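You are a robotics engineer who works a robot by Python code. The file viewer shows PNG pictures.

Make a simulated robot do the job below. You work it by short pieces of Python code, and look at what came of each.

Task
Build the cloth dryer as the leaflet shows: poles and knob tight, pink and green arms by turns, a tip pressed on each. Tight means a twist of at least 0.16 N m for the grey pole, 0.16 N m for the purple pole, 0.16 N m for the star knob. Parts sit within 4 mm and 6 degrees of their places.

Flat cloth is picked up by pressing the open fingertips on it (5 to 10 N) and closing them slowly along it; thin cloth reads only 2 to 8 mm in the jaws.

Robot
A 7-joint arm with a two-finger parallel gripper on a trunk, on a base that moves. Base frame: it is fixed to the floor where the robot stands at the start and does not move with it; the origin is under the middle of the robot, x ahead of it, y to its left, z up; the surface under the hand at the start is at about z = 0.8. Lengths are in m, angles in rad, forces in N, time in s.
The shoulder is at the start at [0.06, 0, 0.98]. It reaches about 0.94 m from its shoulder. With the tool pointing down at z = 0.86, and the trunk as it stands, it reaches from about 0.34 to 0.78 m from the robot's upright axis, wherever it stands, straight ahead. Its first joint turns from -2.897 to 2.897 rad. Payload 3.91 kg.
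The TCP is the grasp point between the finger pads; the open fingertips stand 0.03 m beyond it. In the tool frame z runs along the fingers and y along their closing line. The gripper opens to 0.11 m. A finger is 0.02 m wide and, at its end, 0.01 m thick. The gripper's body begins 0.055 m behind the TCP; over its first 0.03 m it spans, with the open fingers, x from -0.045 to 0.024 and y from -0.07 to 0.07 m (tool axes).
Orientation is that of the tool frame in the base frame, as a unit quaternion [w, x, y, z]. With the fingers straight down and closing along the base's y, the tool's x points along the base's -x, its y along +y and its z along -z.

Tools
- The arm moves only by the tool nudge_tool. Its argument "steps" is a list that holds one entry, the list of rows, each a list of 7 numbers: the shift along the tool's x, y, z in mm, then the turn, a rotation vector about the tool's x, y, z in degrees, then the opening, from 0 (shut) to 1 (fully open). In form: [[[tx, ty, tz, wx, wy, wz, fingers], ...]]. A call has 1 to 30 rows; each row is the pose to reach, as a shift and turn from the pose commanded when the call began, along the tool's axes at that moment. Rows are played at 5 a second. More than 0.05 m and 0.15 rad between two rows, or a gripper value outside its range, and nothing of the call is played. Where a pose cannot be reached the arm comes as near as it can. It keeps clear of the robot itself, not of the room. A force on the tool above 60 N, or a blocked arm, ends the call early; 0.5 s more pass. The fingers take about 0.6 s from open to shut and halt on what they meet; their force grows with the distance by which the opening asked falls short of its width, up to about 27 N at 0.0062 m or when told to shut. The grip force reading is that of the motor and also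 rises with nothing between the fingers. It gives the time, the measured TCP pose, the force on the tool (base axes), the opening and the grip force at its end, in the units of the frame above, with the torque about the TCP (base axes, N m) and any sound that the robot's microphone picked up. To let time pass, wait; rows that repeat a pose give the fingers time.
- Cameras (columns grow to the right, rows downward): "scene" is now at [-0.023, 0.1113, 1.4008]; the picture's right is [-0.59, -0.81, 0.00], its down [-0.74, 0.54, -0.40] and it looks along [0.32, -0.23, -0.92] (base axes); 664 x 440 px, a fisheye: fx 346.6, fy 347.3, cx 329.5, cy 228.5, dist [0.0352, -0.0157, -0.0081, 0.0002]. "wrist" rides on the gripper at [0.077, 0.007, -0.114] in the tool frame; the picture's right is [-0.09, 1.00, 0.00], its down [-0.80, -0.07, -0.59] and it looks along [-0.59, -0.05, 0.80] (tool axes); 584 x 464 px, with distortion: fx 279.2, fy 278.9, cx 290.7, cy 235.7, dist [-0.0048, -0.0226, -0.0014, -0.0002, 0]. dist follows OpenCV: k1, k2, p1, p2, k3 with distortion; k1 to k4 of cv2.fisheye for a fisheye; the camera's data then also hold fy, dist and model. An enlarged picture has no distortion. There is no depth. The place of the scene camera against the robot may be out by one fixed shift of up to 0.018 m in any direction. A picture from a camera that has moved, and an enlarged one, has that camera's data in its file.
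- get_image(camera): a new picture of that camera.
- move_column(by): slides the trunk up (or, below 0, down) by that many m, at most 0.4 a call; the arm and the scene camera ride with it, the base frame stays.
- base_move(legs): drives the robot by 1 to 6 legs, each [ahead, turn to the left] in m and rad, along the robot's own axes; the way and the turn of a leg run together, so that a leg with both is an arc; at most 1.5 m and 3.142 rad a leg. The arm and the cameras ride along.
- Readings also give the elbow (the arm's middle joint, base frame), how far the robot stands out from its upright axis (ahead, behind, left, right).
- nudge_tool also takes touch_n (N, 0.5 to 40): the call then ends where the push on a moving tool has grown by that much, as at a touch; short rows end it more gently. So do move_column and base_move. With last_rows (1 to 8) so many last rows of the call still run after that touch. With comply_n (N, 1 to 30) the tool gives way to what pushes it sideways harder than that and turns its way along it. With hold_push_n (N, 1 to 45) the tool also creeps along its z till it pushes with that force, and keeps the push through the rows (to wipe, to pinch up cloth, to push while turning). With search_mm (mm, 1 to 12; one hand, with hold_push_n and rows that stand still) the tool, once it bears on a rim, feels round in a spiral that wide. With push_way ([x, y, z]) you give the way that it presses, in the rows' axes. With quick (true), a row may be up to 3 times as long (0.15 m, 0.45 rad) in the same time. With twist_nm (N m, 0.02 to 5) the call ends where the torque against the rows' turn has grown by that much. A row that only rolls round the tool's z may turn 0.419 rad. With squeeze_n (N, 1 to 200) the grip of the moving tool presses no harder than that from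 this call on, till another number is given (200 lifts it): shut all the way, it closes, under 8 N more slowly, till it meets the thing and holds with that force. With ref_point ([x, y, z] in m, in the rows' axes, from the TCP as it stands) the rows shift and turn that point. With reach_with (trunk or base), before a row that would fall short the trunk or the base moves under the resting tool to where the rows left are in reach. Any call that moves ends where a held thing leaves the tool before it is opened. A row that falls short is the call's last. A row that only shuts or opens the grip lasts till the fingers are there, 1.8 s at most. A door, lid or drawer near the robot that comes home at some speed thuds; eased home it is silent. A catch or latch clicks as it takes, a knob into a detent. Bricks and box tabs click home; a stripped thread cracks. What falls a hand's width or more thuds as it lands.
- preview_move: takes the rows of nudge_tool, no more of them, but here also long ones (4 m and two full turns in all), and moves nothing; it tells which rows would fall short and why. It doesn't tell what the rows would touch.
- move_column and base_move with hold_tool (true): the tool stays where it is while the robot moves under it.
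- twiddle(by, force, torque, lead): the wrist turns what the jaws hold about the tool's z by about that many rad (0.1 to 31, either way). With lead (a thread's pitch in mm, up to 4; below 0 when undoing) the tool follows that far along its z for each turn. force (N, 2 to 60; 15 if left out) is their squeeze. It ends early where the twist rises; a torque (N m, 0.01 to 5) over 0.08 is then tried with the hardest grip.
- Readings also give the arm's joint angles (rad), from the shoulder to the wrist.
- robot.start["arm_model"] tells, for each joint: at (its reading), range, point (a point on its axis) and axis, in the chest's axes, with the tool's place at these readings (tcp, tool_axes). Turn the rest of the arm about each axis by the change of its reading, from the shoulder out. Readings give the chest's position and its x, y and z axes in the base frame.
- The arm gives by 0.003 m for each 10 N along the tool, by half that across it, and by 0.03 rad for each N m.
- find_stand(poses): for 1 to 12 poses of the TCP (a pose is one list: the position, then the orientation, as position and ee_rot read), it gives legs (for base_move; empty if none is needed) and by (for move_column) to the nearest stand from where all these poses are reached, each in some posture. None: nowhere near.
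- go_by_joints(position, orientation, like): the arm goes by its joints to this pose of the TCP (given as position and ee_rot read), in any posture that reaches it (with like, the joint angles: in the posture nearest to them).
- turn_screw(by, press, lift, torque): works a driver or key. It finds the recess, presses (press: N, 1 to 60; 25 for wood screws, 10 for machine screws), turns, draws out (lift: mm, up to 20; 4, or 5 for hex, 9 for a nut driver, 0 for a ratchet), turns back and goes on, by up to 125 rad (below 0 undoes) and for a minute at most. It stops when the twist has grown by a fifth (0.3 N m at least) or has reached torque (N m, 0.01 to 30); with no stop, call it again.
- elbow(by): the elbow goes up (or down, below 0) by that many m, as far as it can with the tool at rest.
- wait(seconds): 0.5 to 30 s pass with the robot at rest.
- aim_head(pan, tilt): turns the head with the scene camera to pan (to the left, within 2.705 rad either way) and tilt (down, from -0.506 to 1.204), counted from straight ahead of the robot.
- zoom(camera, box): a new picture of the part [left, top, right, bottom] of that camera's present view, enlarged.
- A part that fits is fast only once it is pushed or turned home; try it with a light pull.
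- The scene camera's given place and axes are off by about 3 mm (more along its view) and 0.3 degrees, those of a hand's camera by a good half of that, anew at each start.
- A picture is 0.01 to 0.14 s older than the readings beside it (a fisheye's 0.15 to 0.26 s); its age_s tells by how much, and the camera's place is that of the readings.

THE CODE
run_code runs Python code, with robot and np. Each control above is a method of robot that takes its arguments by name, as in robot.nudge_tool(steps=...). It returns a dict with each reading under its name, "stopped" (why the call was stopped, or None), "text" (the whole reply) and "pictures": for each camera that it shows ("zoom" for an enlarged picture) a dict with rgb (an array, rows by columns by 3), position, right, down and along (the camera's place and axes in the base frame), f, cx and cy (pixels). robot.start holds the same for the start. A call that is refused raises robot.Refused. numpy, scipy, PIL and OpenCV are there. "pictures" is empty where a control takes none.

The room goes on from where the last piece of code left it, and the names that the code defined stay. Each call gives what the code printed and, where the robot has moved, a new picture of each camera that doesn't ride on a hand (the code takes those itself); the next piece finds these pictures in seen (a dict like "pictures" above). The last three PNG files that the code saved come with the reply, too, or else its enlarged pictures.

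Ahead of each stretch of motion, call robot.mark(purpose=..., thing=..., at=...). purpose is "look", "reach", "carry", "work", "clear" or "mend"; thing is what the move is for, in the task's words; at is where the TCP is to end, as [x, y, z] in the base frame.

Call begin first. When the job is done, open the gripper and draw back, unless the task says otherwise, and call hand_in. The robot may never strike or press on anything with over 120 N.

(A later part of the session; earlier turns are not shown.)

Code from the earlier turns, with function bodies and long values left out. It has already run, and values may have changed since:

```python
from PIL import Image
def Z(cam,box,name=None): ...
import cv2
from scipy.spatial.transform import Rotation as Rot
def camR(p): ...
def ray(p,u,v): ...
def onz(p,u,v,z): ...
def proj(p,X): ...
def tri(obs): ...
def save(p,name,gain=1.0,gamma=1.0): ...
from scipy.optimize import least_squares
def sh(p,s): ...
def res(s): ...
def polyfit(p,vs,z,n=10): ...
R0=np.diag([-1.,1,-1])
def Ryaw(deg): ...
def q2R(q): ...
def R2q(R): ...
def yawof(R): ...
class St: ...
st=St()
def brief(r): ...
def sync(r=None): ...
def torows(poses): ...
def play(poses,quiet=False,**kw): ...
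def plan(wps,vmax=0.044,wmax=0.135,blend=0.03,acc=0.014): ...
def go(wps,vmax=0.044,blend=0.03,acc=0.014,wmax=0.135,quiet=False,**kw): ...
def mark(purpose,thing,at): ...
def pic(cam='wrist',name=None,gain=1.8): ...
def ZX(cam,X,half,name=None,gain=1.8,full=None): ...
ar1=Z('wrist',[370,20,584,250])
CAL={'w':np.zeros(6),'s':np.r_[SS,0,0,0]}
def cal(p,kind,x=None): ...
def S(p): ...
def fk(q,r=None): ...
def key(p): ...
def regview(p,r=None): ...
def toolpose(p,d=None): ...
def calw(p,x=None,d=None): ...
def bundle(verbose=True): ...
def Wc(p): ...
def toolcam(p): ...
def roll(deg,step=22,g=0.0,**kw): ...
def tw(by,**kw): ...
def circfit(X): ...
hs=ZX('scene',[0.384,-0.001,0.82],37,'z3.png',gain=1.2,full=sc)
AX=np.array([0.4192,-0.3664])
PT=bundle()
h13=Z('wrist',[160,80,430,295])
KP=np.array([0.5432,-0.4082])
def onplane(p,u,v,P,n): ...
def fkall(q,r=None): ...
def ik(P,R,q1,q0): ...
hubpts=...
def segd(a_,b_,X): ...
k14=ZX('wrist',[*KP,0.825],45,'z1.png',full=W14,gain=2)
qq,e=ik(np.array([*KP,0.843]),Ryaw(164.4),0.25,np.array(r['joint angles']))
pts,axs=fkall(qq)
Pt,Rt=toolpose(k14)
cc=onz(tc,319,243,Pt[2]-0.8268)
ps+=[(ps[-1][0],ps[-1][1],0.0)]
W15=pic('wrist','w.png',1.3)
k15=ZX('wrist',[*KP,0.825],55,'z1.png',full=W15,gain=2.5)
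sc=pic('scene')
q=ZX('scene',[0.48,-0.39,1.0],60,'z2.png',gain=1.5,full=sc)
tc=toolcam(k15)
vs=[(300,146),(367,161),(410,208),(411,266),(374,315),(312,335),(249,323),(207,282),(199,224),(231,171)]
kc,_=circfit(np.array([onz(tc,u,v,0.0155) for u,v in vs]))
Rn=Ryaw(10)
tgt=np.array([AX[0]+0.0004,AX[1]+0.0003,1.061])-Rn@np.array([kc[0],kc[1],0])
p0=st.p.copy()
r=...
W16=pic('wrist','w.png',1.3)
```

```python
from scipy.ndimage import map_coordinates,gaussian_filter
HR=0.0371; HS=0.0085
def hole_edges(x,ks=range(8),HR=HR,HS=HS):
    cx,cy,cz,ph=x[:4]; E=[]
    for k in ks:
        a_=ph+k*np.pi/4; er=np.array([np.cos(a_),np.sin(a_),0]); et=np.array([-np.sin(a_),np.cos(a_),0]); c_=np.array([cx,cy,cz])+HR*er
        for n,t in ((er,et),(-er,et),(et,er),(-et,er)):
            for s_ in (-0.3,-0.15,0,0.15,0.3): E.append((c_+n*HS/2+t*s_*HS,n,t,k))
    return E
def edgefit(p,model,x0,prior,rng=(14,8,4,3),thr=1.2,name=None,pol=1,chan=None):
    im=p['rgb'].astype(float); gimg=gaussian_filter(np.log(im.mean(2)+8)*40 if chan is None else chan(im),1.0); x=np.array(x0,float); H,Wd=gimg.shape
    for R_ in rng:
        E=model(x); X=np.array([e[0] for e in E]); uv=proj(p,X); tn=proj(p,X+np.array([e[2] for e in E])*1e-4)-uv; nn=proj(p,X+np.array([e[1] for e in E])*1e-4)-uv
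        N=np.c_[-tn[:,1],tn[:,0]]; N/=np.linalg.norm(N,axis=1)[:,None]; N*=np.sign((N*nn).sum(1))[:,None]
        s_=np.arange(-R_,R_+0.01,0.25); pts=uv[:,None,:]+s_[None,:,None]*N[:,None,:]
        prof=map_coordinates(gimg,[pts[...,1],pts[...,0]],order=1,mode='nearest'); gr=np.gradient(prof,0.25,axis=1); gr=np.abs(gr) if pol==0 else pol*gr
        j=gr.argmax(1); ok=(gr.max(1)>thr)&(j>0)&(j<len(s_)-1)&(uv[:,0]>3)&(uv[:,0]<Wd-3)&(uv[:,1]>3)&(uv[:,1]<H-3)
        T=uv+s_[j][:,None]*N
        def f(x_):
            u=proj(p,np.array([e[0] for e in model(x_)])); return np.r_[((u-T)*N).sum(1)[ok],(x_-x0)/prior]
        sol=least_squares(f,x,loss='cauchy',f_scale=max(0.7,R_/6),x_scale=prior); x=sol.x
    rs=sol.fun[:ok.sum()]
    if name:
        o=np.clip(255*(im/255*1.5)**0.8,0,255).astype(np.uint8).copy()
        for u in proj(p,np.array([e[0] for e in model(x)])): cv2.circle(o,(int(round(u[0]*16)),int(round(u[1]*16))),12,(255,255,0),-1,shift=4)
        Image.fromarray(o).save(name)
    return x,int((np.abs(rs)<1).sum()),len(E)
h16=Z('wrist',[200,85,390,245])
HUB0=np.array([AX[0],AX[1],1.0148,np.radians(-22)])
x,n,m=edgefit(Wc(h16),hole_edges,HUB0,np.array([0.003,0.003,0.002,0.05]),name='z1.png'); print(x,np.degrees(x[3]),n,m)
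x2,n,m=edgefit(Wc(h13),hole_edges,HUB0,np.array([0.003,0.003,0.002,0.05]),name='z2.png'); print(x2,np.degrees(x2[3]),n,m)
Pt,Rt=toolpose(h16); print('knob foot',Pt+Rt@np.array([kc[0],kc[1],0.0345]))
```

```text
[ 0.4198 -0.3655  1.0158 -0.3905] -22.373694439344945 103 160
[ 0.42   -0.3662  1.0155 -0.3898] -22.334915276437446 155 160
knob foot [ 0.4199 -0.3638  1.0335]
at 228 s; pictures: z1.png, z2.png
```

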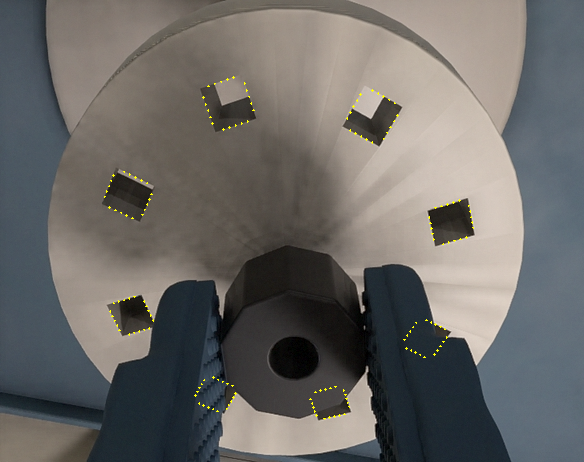

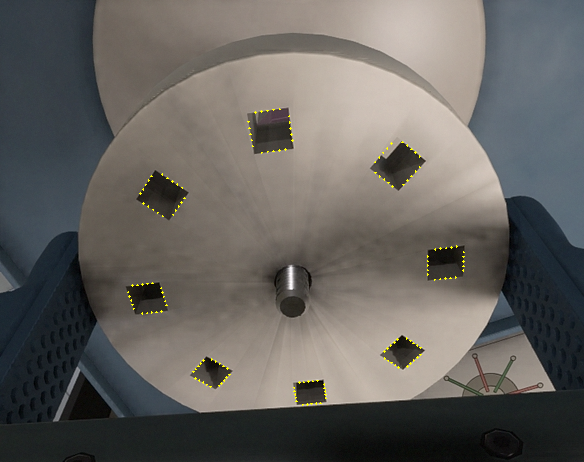

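```python
base=st.p+[-0.0001,-0.0017,0]
zs=np.arange(1.066,1.0495,-0.002)
r=play([(np.array([base[0],base[1],zz]),st.R,0.0) for zz in zs],touch_n=3)
W17=pic('wrist','w.png',1.3); regview(W17)
h17=Z('wrist',[190,85,400,260])
x,n,m=edgefit(Wc(h17),hole_edges,x,np.array([0.003,0.003,0.002,0.05]),name='z1.png'); print(x,np.degrees(x[3]),n,m)
Pt,Rt=toolpose(h17); print('knob foot',Pt+Rt@np.array([kc[0],kc[1],0.0345]))
```

```text
t 230.2 pos [ 0.4177 -0.3658  1.0563] yaw 9.9 z-axis [ 0.    -0.002 -1.   ] F [-0.5, -0.2, 0.2] T [0.06, 0.06, 0.03] w 0.0272 gf 16.2 stop: stopped in row 8: the force on the tool changed by as much as was asked; the commanded pose now lies on the row's line, as far along as the tool got
   | stopped in row 8: the force on the tool changed by as much as was asked; the commanded pose now lies on the row's line, as far along as the tool got
[ 0.4194 -0.3655  1.0154 -0.3896] -22.322676848339665 109 160
knob foot [ 0.419  -0.3653  1.0213]
at 230 s; pictures: scene, w.png, z1.png
```

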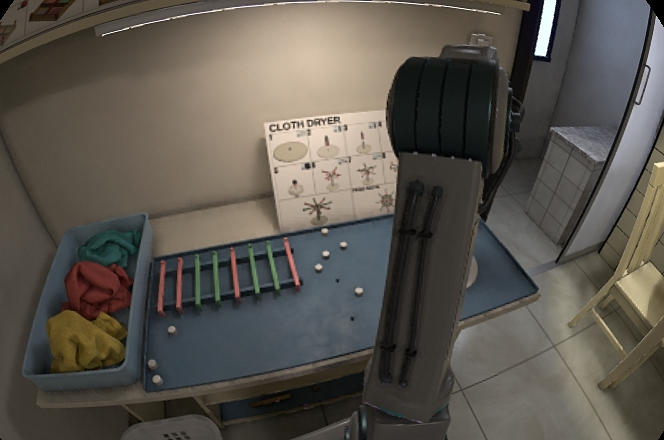

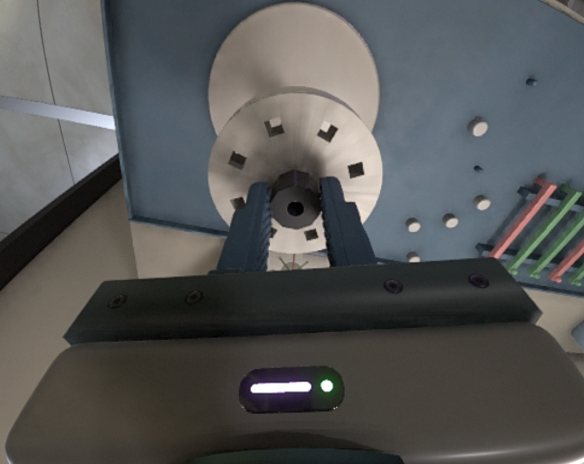

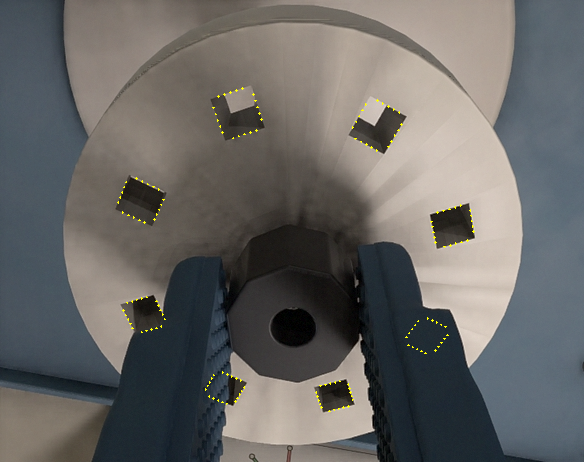

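```python
mark('work','star knob',[*AX,1.050])
r=roll(200,hold_push_n=5,twist_nm=0.15)
if not r['stopped']:
    r=tw(31,force=15,torque=0.24,lead=1.25)
W18=pic('wrist','w.png',1.3); regview(W18)
h18=Z('wrist',[190,85,400,260]); save(h18,'z1.png',1.5,0.8)
sc=pic('scene'); q=ZX('scene',[*AX,1.02],37,'z2.png',gain=1.3,full=sc)
```

```text
t 232.9 pos [ 0.4187 -0.3656  1.0548] yaw 170.0 z-axis [ 0.004 -0.004 -1.   ] F [2.9, -1.2, 4.3] T [0.03, 0.01, 0.02] w 0.0272 gf 15.9 stop: None
t 296.0 pos [ 0.4187 -0.3647  1.0517] yaw 119.5 z-axis [-0.003 -0.005 -1.   ] F [-0.3, 0.8, 0.3] T [0.01, -0.01, 0.0] w 0.042 gf 0.0 stop: None
   | mean force: [0.18, -0.27, -0.62]
   | fingers rolled: 19.722
   | strokes: 7
[0.07, 0.553, -1.079, 1.515, 0.489, 1.368, 3.012]
at 296 s; pictures: scene, w.png, z1.png, z2.png
```

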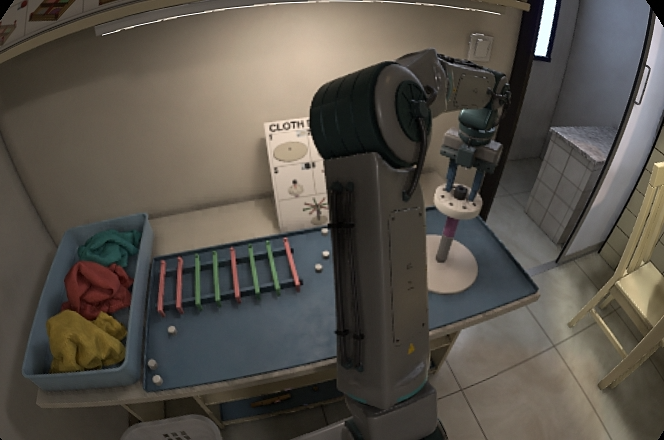

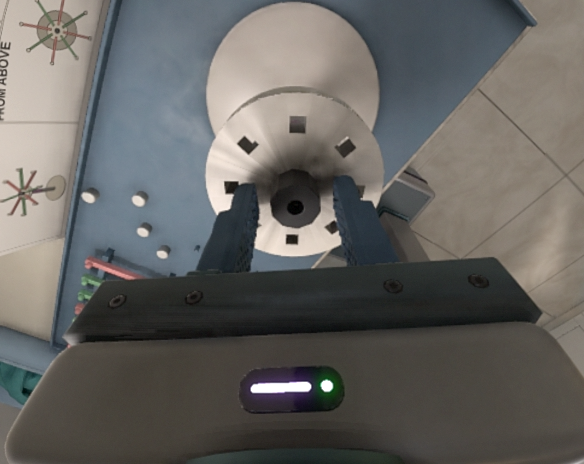

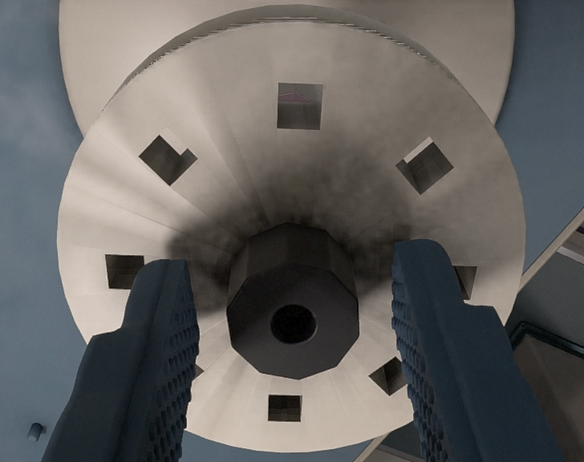

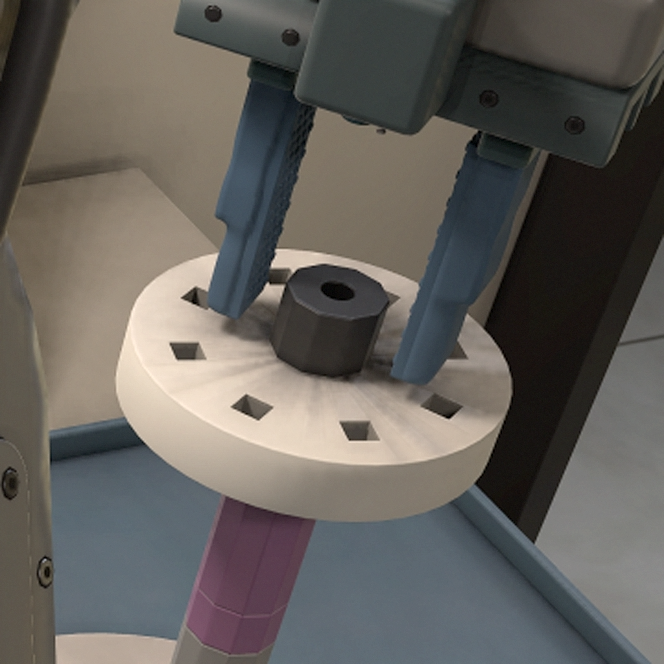

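```python
r=tw(12,force=15,torque=0.24,lead=1.25)
W19=pic('wrist','w.png',1.3); regview(W19)
h19=Z('wrist',[190,85,400,260])
best=None
for ph in np.arange(-45,0,5):
    xx=edgefit(Wc(h19),hole_edges,np.array([*AX,1.0154,np.radians(ph)]),np.array([0.003,0.003,0.002,0.05]))
    if best is None or xx[1]>best[1]: best=xx
x,n,m=edgefit(Wc(h19),hole_edges,best[0],np.array([0.003,0.003,0.002,0.05]),name='z1.png'); print(x,np.degrees(x[3]),n,m)
```

```text
t 325.2 pos [ 0.4195 -0.3664  1.0497] yaw -93.2 z-axis [-0.004 -0.004 -1.   ] F [0.7, -0.4, -0.7] T [0.0, -0.02, 0.0] w 0.0422 gf 0.0 stop: the twist at the wrist rose to the torque asked for
   | mean force: [-0.13, -0.16, -0.01]
   | fingers rolled: 3.194
   | strokes: 4
   | stopped: the twist at the wrist rose to the torque asked for
[0.421, 0.389, -0.504, 1.52, 0.187, 1.279, 0.681]
[ 0.4194 -0.3662  1.0154 -0.3931] -22.52330850470999 122 160
at 325 s; pictures: scene, w.png, z1.png
```

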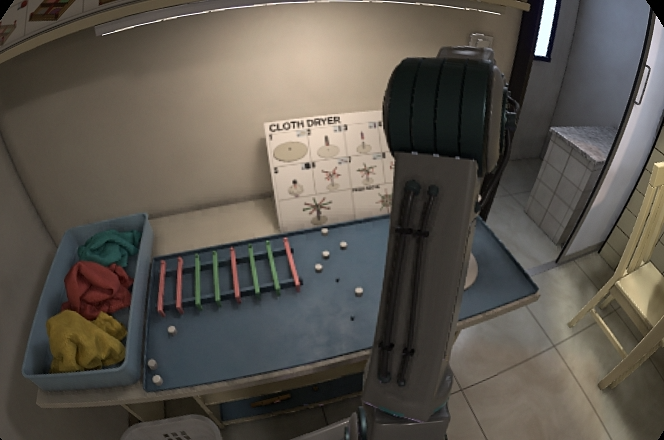

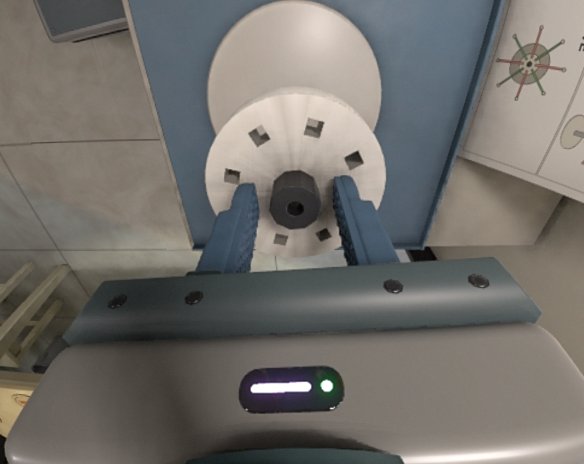

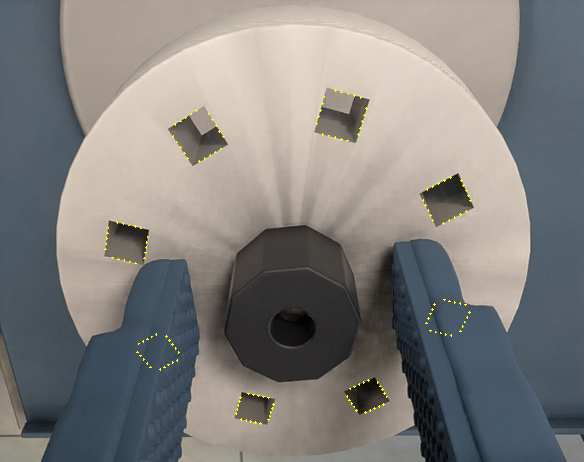

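```python
HUB=x.copy()
sa=Z('scene',[220,225,310,315]); save(sa,'z1.png',1.4,0.8)
sb=Z('scene',[140,235,235,330]); save(sb,'z2.png',1.4,0.8)
save(ar1,'z3.png',1.6,0.8)
```

```text
at 325 s; pictures: z1.png, z2.png, z3.png
```

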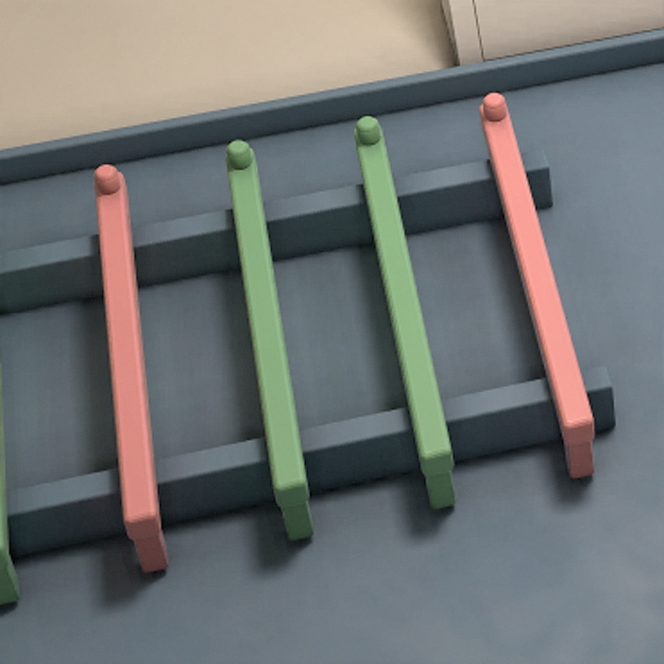

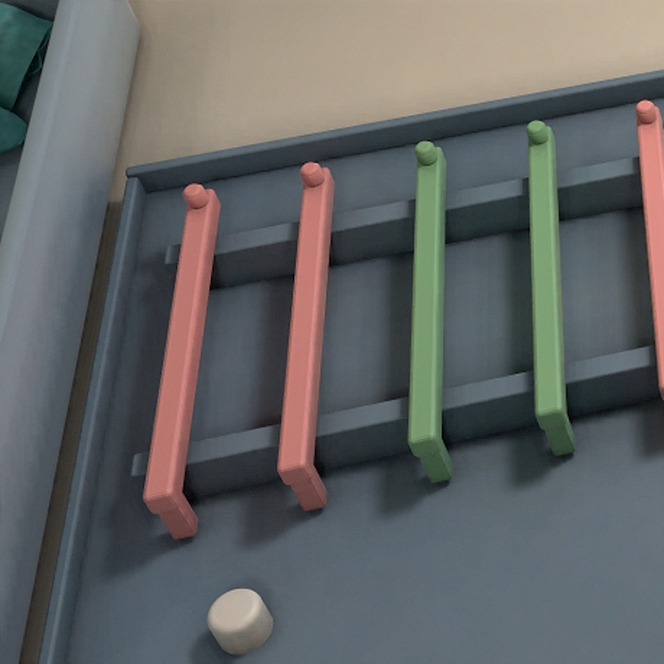

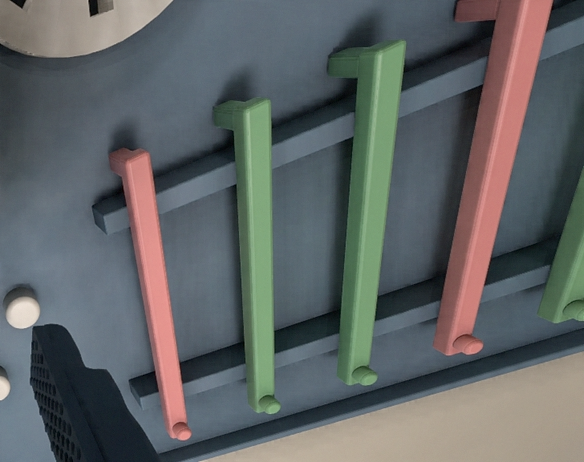

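```python
# refit scene camera for the present head pose against known points
tz=Z('scene',[300,220,372,300]); save(tz,'z1.png',1.3,0.8)
kn=[(sa,494,101,PT['a1']),(sa,368,124,PT['a2']),(hs,343,305,PT['hub'])]
for p,u,v,X in kn: print(proj(S(p),X),(u,v), onz(S(p),u,v,X[2])-X)
print('a3',tri([(S(sa),238,148),(Wc(ar1),369,377)]),'a4',tri([(S(sa),106,173),(Wc(ar1),475,346)]))
print('inner top 1',tri([(S(sa),578,424),(Wc(ar1),139,152)]),'2',tri([(S(sa),435,456),(Wc(ar1),259,101)]),'3',tri([(S(sa),289,488),(Wc(ar1),391,43)]))
print('peg foot 1',tri([(S(sa),582,475),(Wc(ar1),120,149)]),'2',tri([(S(sa),444,506),(Wc(ar1),226,102)]),'3',tri([(S(sa),302,538),(Wc(ar1),342,51)]))
t2z=Z('scene',[135,310,210,392]); save(t2z,'z2.png',1.3,0.8)
```

```text
[[496.6982 107.3511]] (494, 101) [ 0.0036 -0.0001  0.    ]
[[370.0804 129.9339]] (368, 124) [ 0.0033 -0.0001  0.    ]
[[343.8255 312.2031]] (343, 305) [ 0.0024 -0.0006  0.    ]
a3 (array([0.63  , 0.0558, 0.8467]), [1.5, 1.5]) a4 (array([0.6357, 0.1006, 0.8469]), [1.1, 1.1])
inner top 1 (array([ 0.4723, -0.0146,  0.8424]), [0.7, 0.7]) 2 (array([0.4792, 0.0299, 0.8401]), [0.7, 0.7]) 3 (array([0.4855, 0.0745, 0.8387]), [0.9, 0.9])
peg foot 1 (array([ 0.4747, -0.0147,  0.8146]), [0.2, 0.2]) 2 (array([0.4807, 0.0295, 0.8136]), [0.3, 0.3]) 3 (array([0.487 , 0.074 , 0.8121]), [0.4, 0.4])
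at 325 s; pictures: z1.png, z2.png
```

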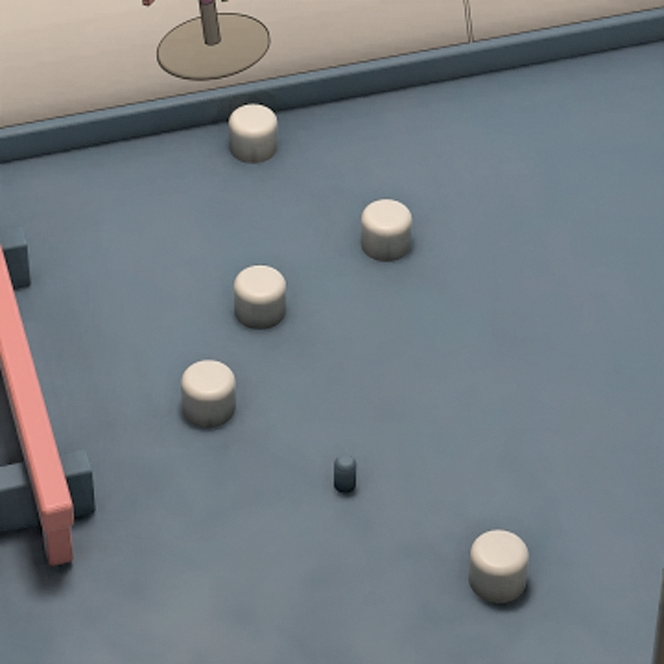

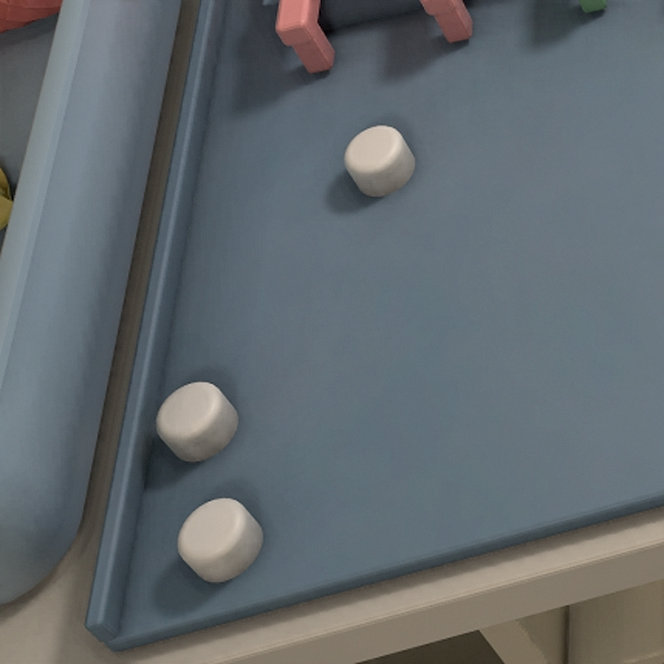

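```python
kn=[(sa,494,101,PT['a1']),(sa,368,124,PT['a2']),(tz,208,377,np.r_[PT['t1'][:2],0.8235]),(tz,259,281,np.r_[PT['t2'][:2],0.8235]),(tz,386,215,np.r_[PT['t3'][:2],0.8235])]
x0=CAL['s'].copy()
def f(x):
    r_=[]
    for p,u,v,X in kn:
        o,d=ray(cal(p,'s',x),u,v); r_+=list(np.cross(X-o,d)*1000/0.5)
    return np.r_[r_,(x-x0)/np.r_[[0.003]*3,[0.004]*3]]
CAL['s2']=least_squares(f,x0,x_scale=0.001).x; print(CAL['s2']*1000)
def S(p): return cal(p,'s',CAL['s2'])
pins=[(sa,494,101),(sa,368,124),(sa,238,148),(sa,106,173),(sb,536,129),(sb,425,150),(sb,310,171),(sb,194,192)]
ends=[(sa,578,424),(sa,435,456),(sa,289,488),(sa,141,520),(sb,549,412),(sb,425,440),(sb,293,469),(sb,158,499)]
ARMS=[]
for pn,en in zip(pins,ends):
    a_=onz(S(pn[0]),pn[1],pn[2],0.846); e_=onz(S(en[0]),en[1],en[2],0.839); d=(a_-e_)[:2]
    ARMS.append((e_[:2],np.degrees(np.arctan2(d[1],d[0])))); print(e_,a_,np.linalg.norm(d).round(4),ARMS[-1][1].round(1))
TIPS=[onz(S(p),u,v,0.8235) for p,u,v in [(tz,208,377),(tz,259,281),(tz,386,215),(tz,253,118),(tz,499,551),(t2z,374,150),(t2z,190,411),(t2z,212,529)]]
print(np.array(TIPS))
def u2(deg): return np.array([np.cos(np.radians(deg)),np.sin(np.radians(deg))])
def over_arm(i,via):
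    e_,hd=ARMS[i]; g=e_+0.013*u2(hd)
    mark('reach',('pink' if i in (0,3,6,7) else 'green')+' arm',[*g,0.8605])
    return go(via+[([g[0]-0.005,g[1]-0.02,0.98],hd,0.24),([*g,0.888],hd,0.24)],blend=0.03)
r=over_arm(0,[(st.p+[0,0,0.045],None,None),([0.44,-0.24,1.09],-55,0.3)])
Wa=pic('wrist','w.png',1.5); regview(Wa)
za=Z('wrist',[215,130,380,275]); save(za,'z1.png',1.6,0.8)
```

```text
[-13.5192  -0.5323  -8.1506  -0.6152   3.0018   2.5136]
[ 0.4728 -0.0145  0.839 ] [ 0.6177 -0.0337  0.846 ] 0.1461 -7.5
[0.4782 0.0304 0.839 ] [0.6237 0.0107 0.846 ] 0.1469 -7.7
[0.4838 0.075  0.839 ] [0.6297 0.0556 0.846 ] 0.1472 -7.6
[0.4895 0.119  0.839 ] [0.6353 0.1002 0.846 ] 0.147 -7.3
[0.4962 0.1638 0.839 ] [0.6402 0.1452 0.846 ] 0.1452 -7.3
[0.5013 0.2074 0.839 ] [0.6458 0.1897 0.846 ] 0.1456 -7.0
[0.5069 0.2525 0.839 ] [0.6519 0.2346 0.846 ] 0.1461 -7.0
[0.5123 0.2975 0.839 ] [0.658 0.279 0.846] 0.1469 -7.2
[[ 0.5183 -0.082   0.8235]
 [ 0.5525 -0.1144  0.8235]
 [ 0.565  -0.1681  0.8235]
 [ 0.6309 -0.1447  0.8235]
 [ 0.4164 -0.1376  0.8235]
 [ 0.4661  0.2787  0.8235]
 [ 0.3966  0.3323  0.8235]
 [ 0.3577  0.3262  0.8235]]
t 329.3 pos [ 0.4839 -0.0156  0.8882] yaw -7.3 z-axis [-0.    -0.004 -1.   ] F [0.2, 0.2, 0.8] T [0.01, 0.02, -0.01] w 0.0266 gf 0.2 stop: None
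at 329 s; pictures: scene, w.png, z1.png
```

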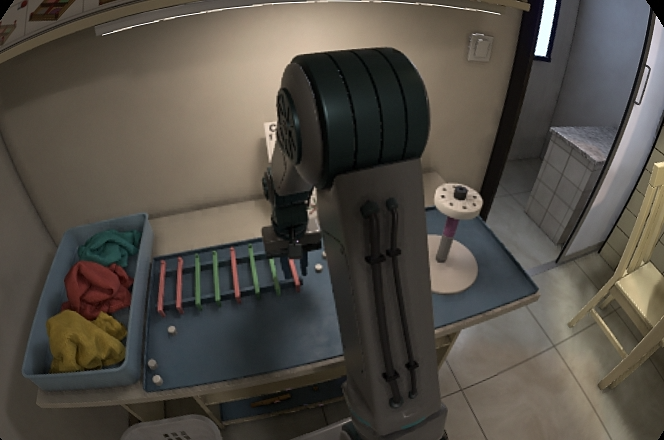

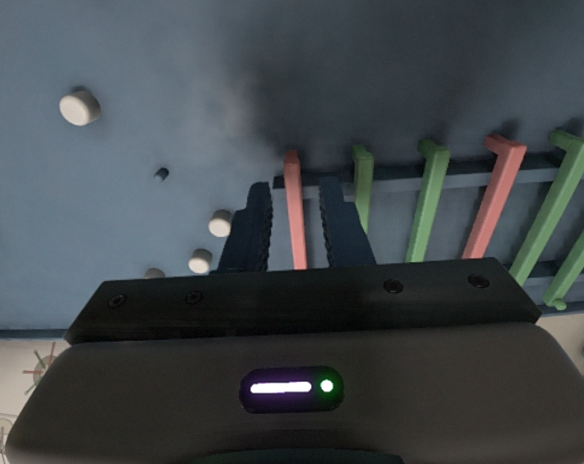

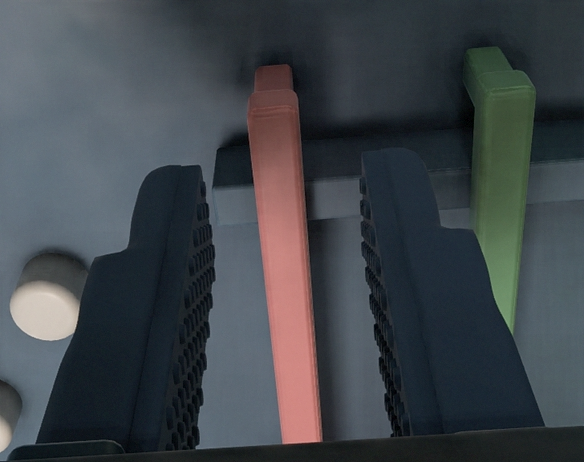

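```python
from scipy.spatial import ConvexHull
import itertools
def cbox(lo,hi,c):
    V=[]
    for s_ in itertools.product((0,1),repeat=3):
        p=np.array([hi[i] if s_[i] else lo[i] for i in range(3)]); sg=np.array([1 if k else -1 for k in s_])
        for i in range(3):
            d=np.ones(3)*c; d[i]=0; V.append(p-sg*d)
    return np.array(V)
def cyl(cx,cy,z0,z1,rr,c=0.0,n=20):
    t=np.arange(n)*2*np.pi/n; ring=lambda q_,z:np.c_[cx+q_*np.cos(t),cy+q_*np.sin(t),0*t+z]
    return np.vstack([ring(rr-c,z0),ring(rr,z0+c),ring(rr,z1-c),ring(rr-c,z1)])
DIM=dict(w=0.010,h=0.010,e=0.005,L=0.141,pw=0.008,pl=0.016,pr=0.0035,ph=0.007,e2=0.005)
def arm_parts(D):  # origin: peg axis at the bar's top; x along the arm
    return [cbox([-D['e'],-D['w']/2,-D['h']],[D['L']+D['e2'],D['w']/2,0],0.0006),cbox([-D['pw']/2,-D['pw']/2,-D['h']-D['pl']],[D['pw']/2,D['pw']/2,-D['h']+0.002],0.0003),cyl(D['L'],0,-0.002,D['ph'],D['pr'],0.0005)]
def place(parts,x):
    R=Rot.from_euler('ZYX',[x[3],x[4] if len(x)>4 else 0,x[5] if len(x)>5 else 0]).as_matrix(); return [V@R.T+x[:3] for V in parts]
def chroma(p,kind):
    im=p['rgb'].astype(float)+6; L=np.log(im)
    c_={'pink':L[...,0]-L[...,1],'green':L[...,1]-0.5*(L[...,2]+L[...,0]),'white':L[...,0]-L[...,2]+0.3*L.mean(2)}[kind]
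    return gaussian_filter(c_*100,1.2)
def sil(p,parts,step=7):
    uv=[proj(p,V) for V in parts]; hl=[ConvexHull(u) for u in uv]; H,Wd=p['rgb'].shape[:2]; out=[]
    for k,(u,h) in enumerate(zip(uv,hl)):
        for (i,j),eq in zip(h.simplices,h.equations):
            L=np.linalg.norm(u[i]-u[j]); n=int(min(L/step,150))
            if n<1 and L>2.0: n=1
            if n<1: continue
            for t in (np.arange(n)+0.5)/n:
                X=parts[k][i]*(1-t)+parts[k][j]*t; out.append((k,i,j,t,eq[:2],X))
    U=proj(p,np.array([o[5] for o in out])); res=[]
    for o,q_ in zip(out,U):
        if not(4<q_[0]<Wd-4 and 4<q_[1]<H-4): continue
        if any(m!=o[0] and (hl[m].equations[:,:2]@q_+hl[m].equations[:,2]).max()<2.5 for m in range(len(parts))): continue
        res.append(o[:5]+(q_,))
    return res
def silfit(items,x0,prior,rng=(16,8,4,3),thr=1.5):
    """items: (picture, channel image, parts(x))"""
    x=np.array(x0,float); x0=x.copy()
    for R_ in rng:
        T=[]
        for p,ch,fn in items:
            E=sil(p,fn(x)); uv=np.array([e[5] for e in E]); N=np.array([e[4] for e in E])
            s_=np.arange(-R_,R_+0.01,0.25); pts=uv[:,None,:]+s_[None,:,None]*N[:,None,:]
            gr=-np.gradient(map_coordinates(ch,[pts[...,1],pts[...,0]],order=1,mode='nearest'),0.25,axis=1); j=gr.argmax(1)
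            ok=(gr.max(1)>thr)&(j>0)&(j<len(s_)-1); E=[e for e,o in zip(E,ok) if o]
            T.append((np.array([e[:3] for e in E]),np.array([e[3] for e in E]),N[ok],(uv+s_[j][:,None]*N)[ok]))
        def f(x_):
            r_=[]
            for (p,ch,fn),(I,t,N,Q) in zip(items,T):
                if len(t)==0: continue
                P=fn(x_); off=np.cumsum([0]+[len(v) for v in P]); V=np.vstack(P)
                X=V[off[I[:,0]]+I[:,1]]*(1-t[:,None])+V[off[I[:,0]]+I[:,2]]*t[:,None]
                r_.append(((proj(p,X)-Q)*N).sum(1))
            return np.r_[np.concatenate(r_),(x_-x0)/prior]
        sol=least_squares(f,x,loss='cauchy',f_scale=max(0.8,R_/4),x_scale=prior); x=sol.x
    rs=sol.fun[:-len(x)]
    return x,int((np.abs(rs)<1.2).sum()),len(rs)
def draw(p,partsl,name,gain=1.6):
    o=np.clip(255*(p['rgb']/255*gain)**0.8,0,255).astype(np.uint8).copy()
    for parts in partsl:
        for e in sil(p,parts,5): cv2.circle(o,(int(round(e[5][0]*16)),int(round(e[5][1]*16))),11,(255,255,0),-1,shift=4)
    Image.fromarray(o).save(name)
zb=Z('wrist',[400,120,584,265])
keys=list(DIM); col=lambda i:'pink' if i in (0,3,6,7) else 'green'
x0=np.r_[[DIM[k] for k in keys],np.ravel([[*(ARMS[i][0]+0.005*u2(-7.5)),0.839,np.radians(-7.5)] for i in range(4)])]
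prior=np.r_[[0.001]*3,0.003,[0.001]*5,[0.003,0.003,0.002,0.02]*4]
def fn(i): return lambda x:place(arm_parts(dict(zip(keys,x[:9]))),x[9+4*i:13+4*i])
items=[(Wc(p),chroma(p,col(i)),fn(i)) for p,ii in ((za,(0,1)),(zb,(2,3)),(ar1,(0,1,2,3))) for i in ii]
xa,n,m=silfit(items,x0,prior); print(dict(zip(keys,(xa[:9]*1000).round(1))),n,m); print(xa[9:].reshape(4,4))
draw(Wc(za),[fn(i)(xa) for i in (0,1)],'z1.png'); draw(Wc(zb),[fn(i)(xa) for i in (2,3)],'z2.png'); draw(Wc(ar1),[fn(i)(xa) for i in range(4)],'z3.png')
```

```text
{'w': np.float64(9.9), 'h': np.float64(10.3), 'e': np.float64(5.4), 'L': np.float64(140.7), 'pw': np.float64(7.7), 'pl': np.float64(18.7), 'pr': np.float64(3.8), 'ph': np.float64(8.0), 'e2': np.float64(7.7)} 655 791
[[ 0.4788 -0.0162  0.8398 -0.1271]
 [ 0.4849  0.0285  0.8386 -0.1267]
 [ 0.4912  0.0738  0.8377 -0.1265]
 [ 0.4976  0.1198  0.8369 -0.1286]]
at 329 s; pictures: z1.png, z2.png, z3.png
```

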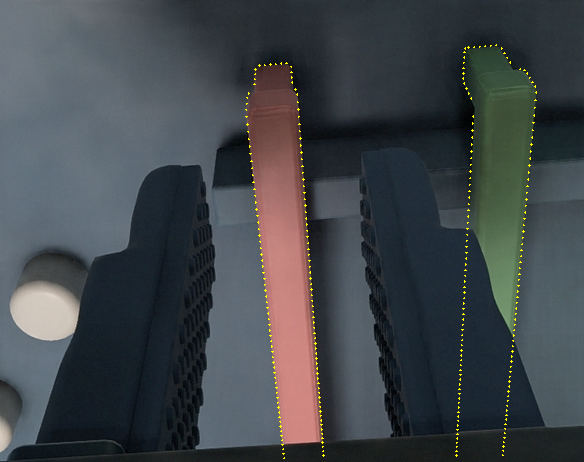

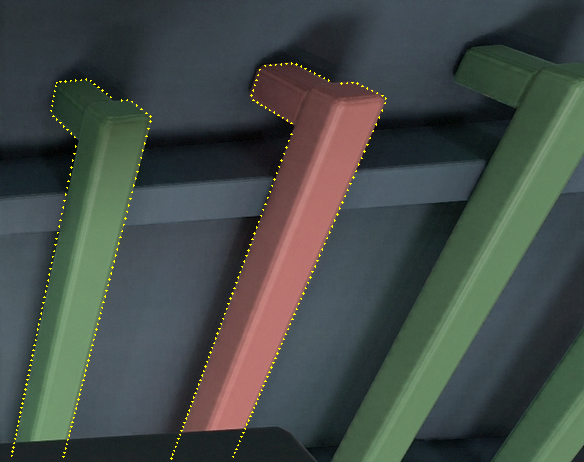

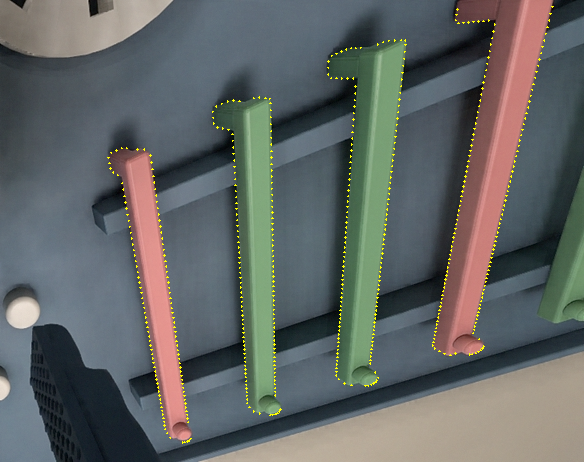

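```python
DIM=dict(w=0.010,h=0.010,e=0.0052,L=0.141,pw=0.0078,pl=0.0183,pr=0.0037,ph=0.008,e2=0.0065)
AP=arm_parts(DIM); ZTOP=0.8382
def fit_arm(p,i,x0,prior,name=None,rng=(16,8,4,3)):
    x,n,m=silfit([(Wc(p),chroma(p,col(i)),lambda x:place(AP,x))],x0,np.array(prior),rng=rng)
    if name: draw(Wc(p),[place(AP,x)],name)
    return x,n,m
def grab_arm(i,za):
    e_,hd=ARMS[i]
    x,n,m=fit_arm(za,i,np.r_[e_+0.0055*u2(hd),ZTOP,np.radians(hd)],[0.003,0.003,0.0003,0.02],'z1.png')
    print('arm',x,np.degrees(x[3]).round(1),n,m); assert n>0.7*m and m>50
    Pt,Rt=toolpose(za); hd=np.degrees(x[3])
    want=np.r_[x[:2]+0.008*u2(hd),ZTOP+0.022]; tgt=st.p+(want-Pt)
    ps=plan([(tgt,yawof(st.R)+hd-yawof(Rt),0.22)],vmax=0.02,acc=0.008); ps+=[(ps[-1][0],ps[-1][1],0.0)]
    r=play(ps,squeeze_n=200)
    Wb=pic('wrist','w.png',1.5); regview(Wb); zb=Z('wrist',[215,130,380,275])
    x2,n,m=fit_arm(zb,i,x,[0.002,0.002,0.0007,0.02],'z2.png')
    Pt,Rt=toolpose(zb); print('in hand',Rt.T@(x2[:3]-Pt)*1000,np.degrees(x2[3])-yawof(Rt),n,m)
    return Rt.T@(x2[:3]-Pt)
inh=grab_arm(0,za)
```

```text
arm [ 0.4792 -0.0163  0.8383 -0.1272] -7.3 88 100
t 330.9 pos [ 0.4883 -0.0178  0.8608] yaw -7.3 z-axis [-0.    -0.002 -1.   ] F [-0.8, -0.4, -0.2] T [-0.01, -0.01, 0.01] w 0.0088 gf 27.1 stop: None
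in hand [ 6.4853 -0.4133 25.6822] 0.09511015155208913 64 85
at 331 s; pictures: scene, z1.png, w.png, z2.png
```

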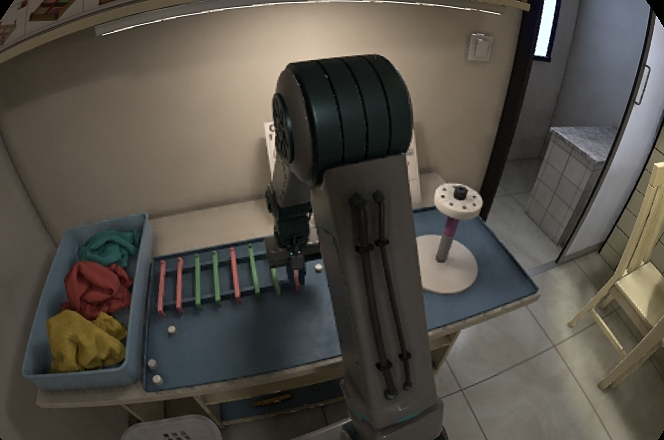

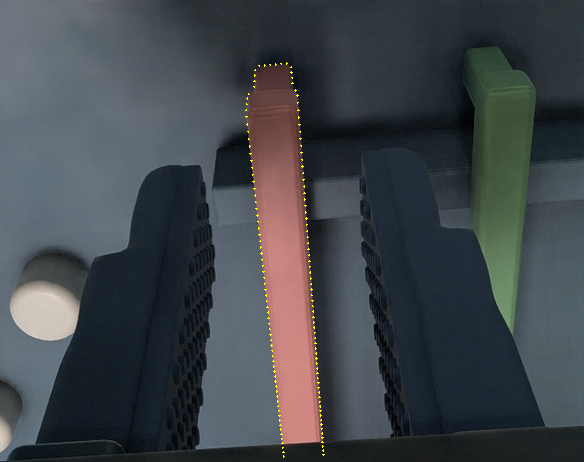

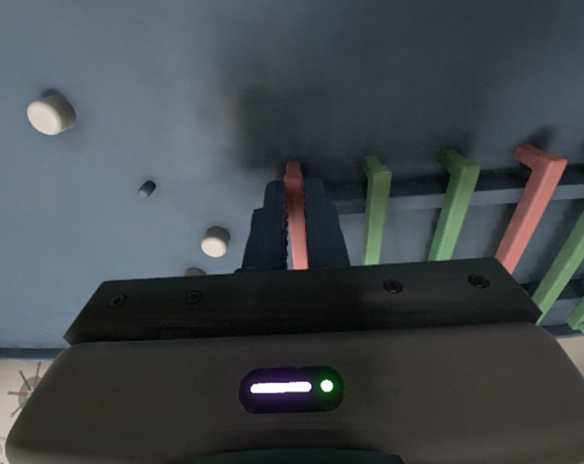

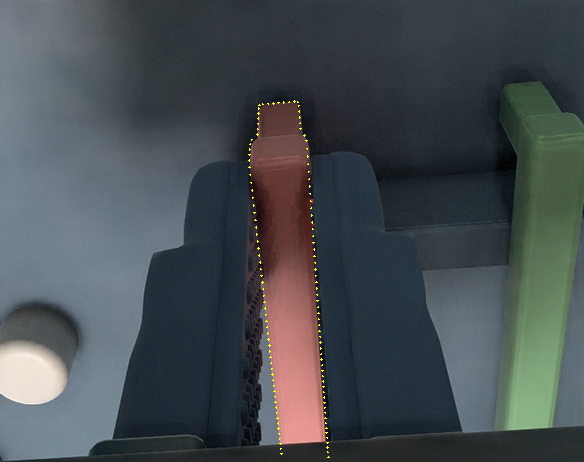

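```python
sc=pic('scene'); q=ZX('scene',[0.485,-0.016,0.84],37,full=sc)
Pt,Rt=toolpose(pic('wrist')); print(Pt)
o=Image.fromarray(np.clip(255*(q['rgb']/255*2.2)**0.8,0,255).astype(np.uint8)).crop((180,180,480,480)).resize((900,900),Image.BICUBIC); o.save('z1.png')
print((proj(S(q),[Pt+Rt@np.array([0.01,s_*0.0055,0.03]) for s_ in (-1,1)])-180)*3)
for zt in (0.835,0.838): print(zt,(proj(S(q),[[0.474,-0.0157,zt],[0.474,-0.0157,zt-0.01],[0.4753,-0.0158,zt-0.028]])-180)*3)
zc=Z('wrist',[340,120,584,275]); zc0=zb
def fn2(i): return lambda x:place(AP,np.r_[x[1+3*(i-1):3+3*(i-1)],x[0],x[3+3*(i-1)]])
x0=np.r_[0.838,np.ravel([[*xa[9+4*i:11+4*i],-0.127] for i in (1,2,3)])]
for ps_ in ([zc],[zc,ar1],[zc0,ar1],[ar1]):
    xx,n,m=silfit([(Wc(p),chroma(p,col(i)),fn2(i)) for p in ps_ for i in ((2,3) if p is zc0 else (1,2,3))],x0,np.r_[0.005,[0.003,0.003,0.02]*3]); print(xx,n,m)
```

```text
[ 0.488  -0.0175  0.8606]
[[571.1196 542.0797]
 [466.105  564.9234]]
0.835 [[524.1953 556.2662]
 [529.9949 618.6027]
 [536.9783 718.6579]]
0.838 [[522.4357 537.3528]
 [528.2656 600.0151]
 [535.2954 700.6334]]
[ 0.8383  0.4858  0.0288 -0.1209  0.4918  0.0739 -0.1259  0.4979  0.1193 -0.1276] 181 218
[ 0.837   0.4864  0.0292 -0.1267  0.4924  0.0746 -0.1307  0.498   0.1196 -0.1298] 351 491
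[ 0.8377  0.4851  0.029  -0.1269  0.4911  0.0737 -0.1257  0.4972  0.1191 -0.1293] 425 535
[ 0.8385  0.4847  0.0286 -0.1269  0.4905  0.0733 -0.1267  0.4967  0.1183 -0.1288] 251 322
at 331 s; pictures: z1.png
```

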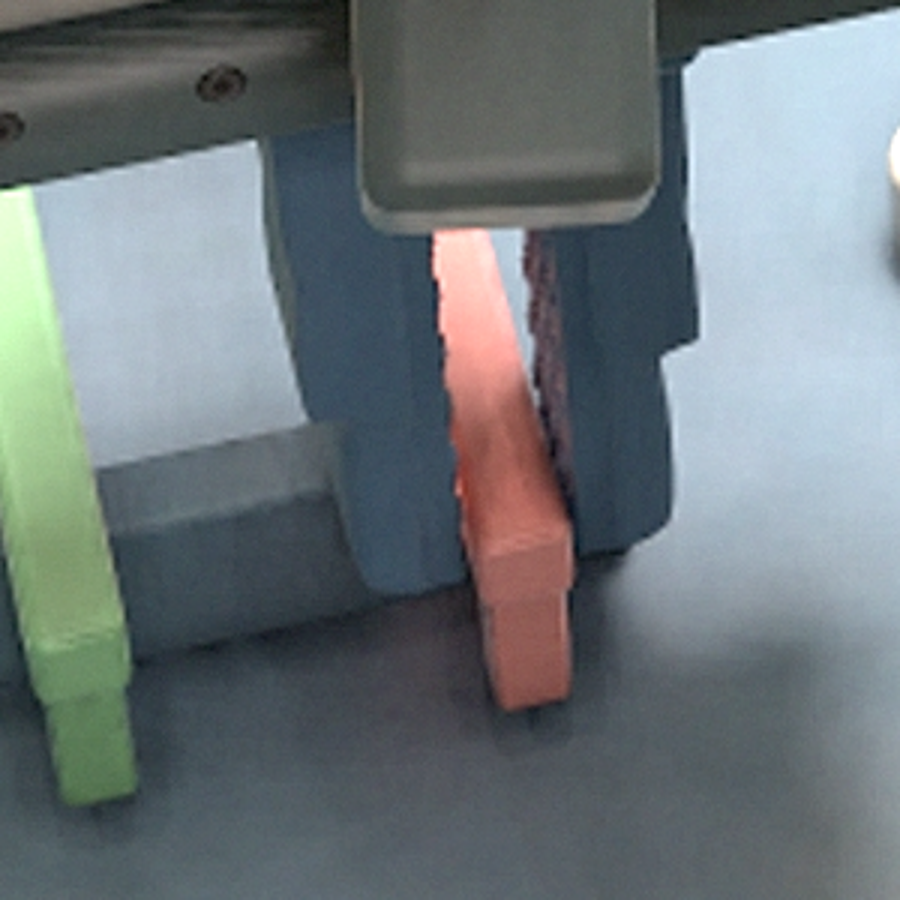

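```python
def inhand(p,i,name=None,zt=0.022):
    tc=toolcam(p); 
    fn=lambda x:[ (V@Rot.from_euler('ZY',[x[2],x[3]]).as_matrix().T)@R0.T+np.array([x[0],x[1],zt]) for V in AP[:2]]
    x,n,m=silfit([(tc,chroma(p,col(i)),fn)],[0.008,0,0,0],np.array([0.002,0.001,0.02,0.0005]))
    if name: draw(tc,[fn(x)],name)
    return x,n,m
def holepos(k,H=None):
    H=HUB if H is None else H; a_=np.degrees(H[3])+45*k; return np.r_[H[:2]+HR*u2(a_),H[2]],a_
def carry_arm(i,k,via):
    hp,a_=holepos(k); tgt=np.r_[hp[:2]+0.008*u2(a_),1.0754]
    mark('carry',col(i)+' arm',[tgt[0],tgt[1],1.0474])
    p0=st.p.copy()
    r=go([(p0+[0,0,0.07],None,None)]+via+[(tgt+[0,0,0.04],a_,None),(tgt,a_,None)],blend=0.025)
    return look_hub(i,k)
def look_hub(i,k):
    Wh=pic('wrist','w.png',1.3); regview(Wh); zh=Z('wrist',[195,60,395,230])
    H,n,m=edgefit(Wc(zh),hole_edges,HUB,np.array([0.003,0.003,0.001,0.03]),name='z1.png'); print('hub',H,np.degrees(H[3]).round(2),n,m)
    zi=Z('wrist',[215,130,380,275]); x,n,m=inhand(zi,i,'z2.png'); print('in hand',x[:2]*1000,np.degrees(x[2:]),n,m)
    Pt,Rt=toolpose(zh); foot=Pt+Rt@np.array([x[0],x[1],0.0503]); hp,a_=holepos(k,H)
    dyaw=(a_-(yawof(Rt)+np.degrees(x[2]))+180)%360-180
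    print('foot',foot,'hole',hp,'shift',(hp-foot)*1000,'dyaw',dyaw,'tool z',Rt[:,2])
    return hp-foot,dyaw
d,dyaw=carry_arm(0,0,[([0.475,-0.17,1.115],-15,None)])
```

```text
t 334.6 pos [ 0.4606 -0.3829  1.0758] yaw -22.5 z-axis [ 0.002 -0.002 -1.   ] F [-0.4, 0.0, -0.4] T [-0.01, 0.03, -0.01] w 0.0088 gf 26.7 stop: None
hub [ 0.4192 -0.3659  1.0156 -0.3927] -22.5 84 160
in hand [ 7.5023 -0.0909] [0.0417 0.0024] 61 77
foot [ 0.4543 -0.38    1.0257] hole [ 0.4535 -0.3801  1.0156] shift [ -0.8196  -0.1316 -10.0554] dyaw -0.0217767362329937 tool z [ 0.0015 -0.0026 -1.    ]
at 335 s; pictures: scene, w.png, z1.png, z2.png
```

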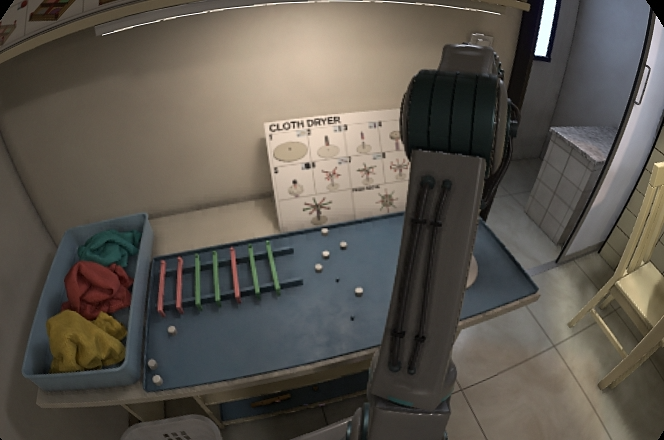

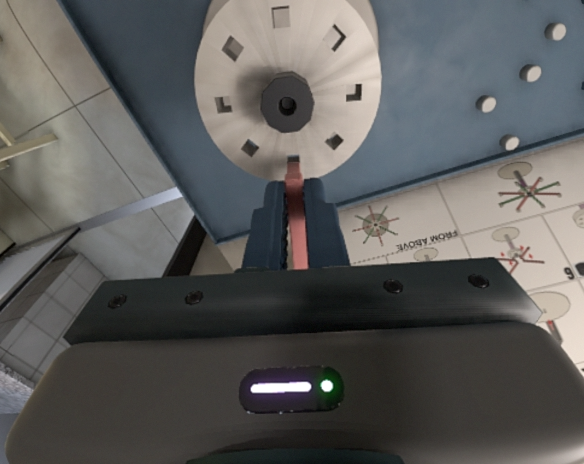

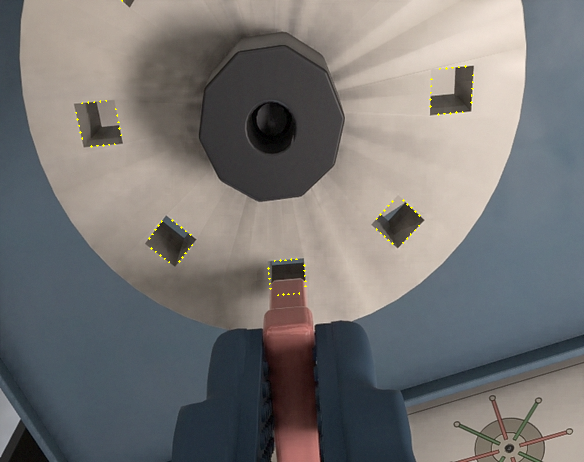

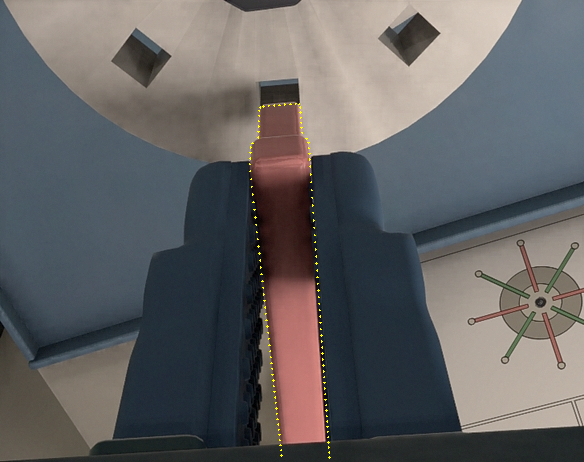

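```python
def lower_peg(d,dyaw,touch=4):
    R=Rot.from_euler('z',dyaw,degrees=True).as_matrix()@st.R; b=st.p+d
    dz=[0.006,0.003,0.001,-0.001,-0.003,-0.006,-0.009,-0.012,-0.015,-0.018,-0.020,-0.022]
    r=play([(b+[0,0,z_],R,0.0) for z_ in dz],touch_n=touch)
    print('depth mm',(b[2]-r['position'][2])*1000); return r,b
r,b_=lower_peg(d,dyaw)
Wh=pic('wrist','w.png',1.3); regview(Wh); zi=Z('wrist',[215,110,380,255]); save(zi,'z1.png',1.5,0.8)
```

```text
t 337.7 pos [ 0.4604 -0.3824  1.0473] yaw -22.5 z-axis [-0.    -0.002 -1.   ] F [-0.3, 0.3, 1.0] T [0.02, 0.0, 0.0] w 0.0088 gf 26.8 stop: stopped in row 12: the force on the tool changed by as much as was asked; the commanded pose now lies on the row's line, as far along as the tool got
   | stopped in row 12: the force on the tool changed by as much as was asked; the commanded pose now lies on the row's line, as far along as the tool got
depth mm 18.044578305382196
at 338 s; pictures: scene, w.png, z1.png
```

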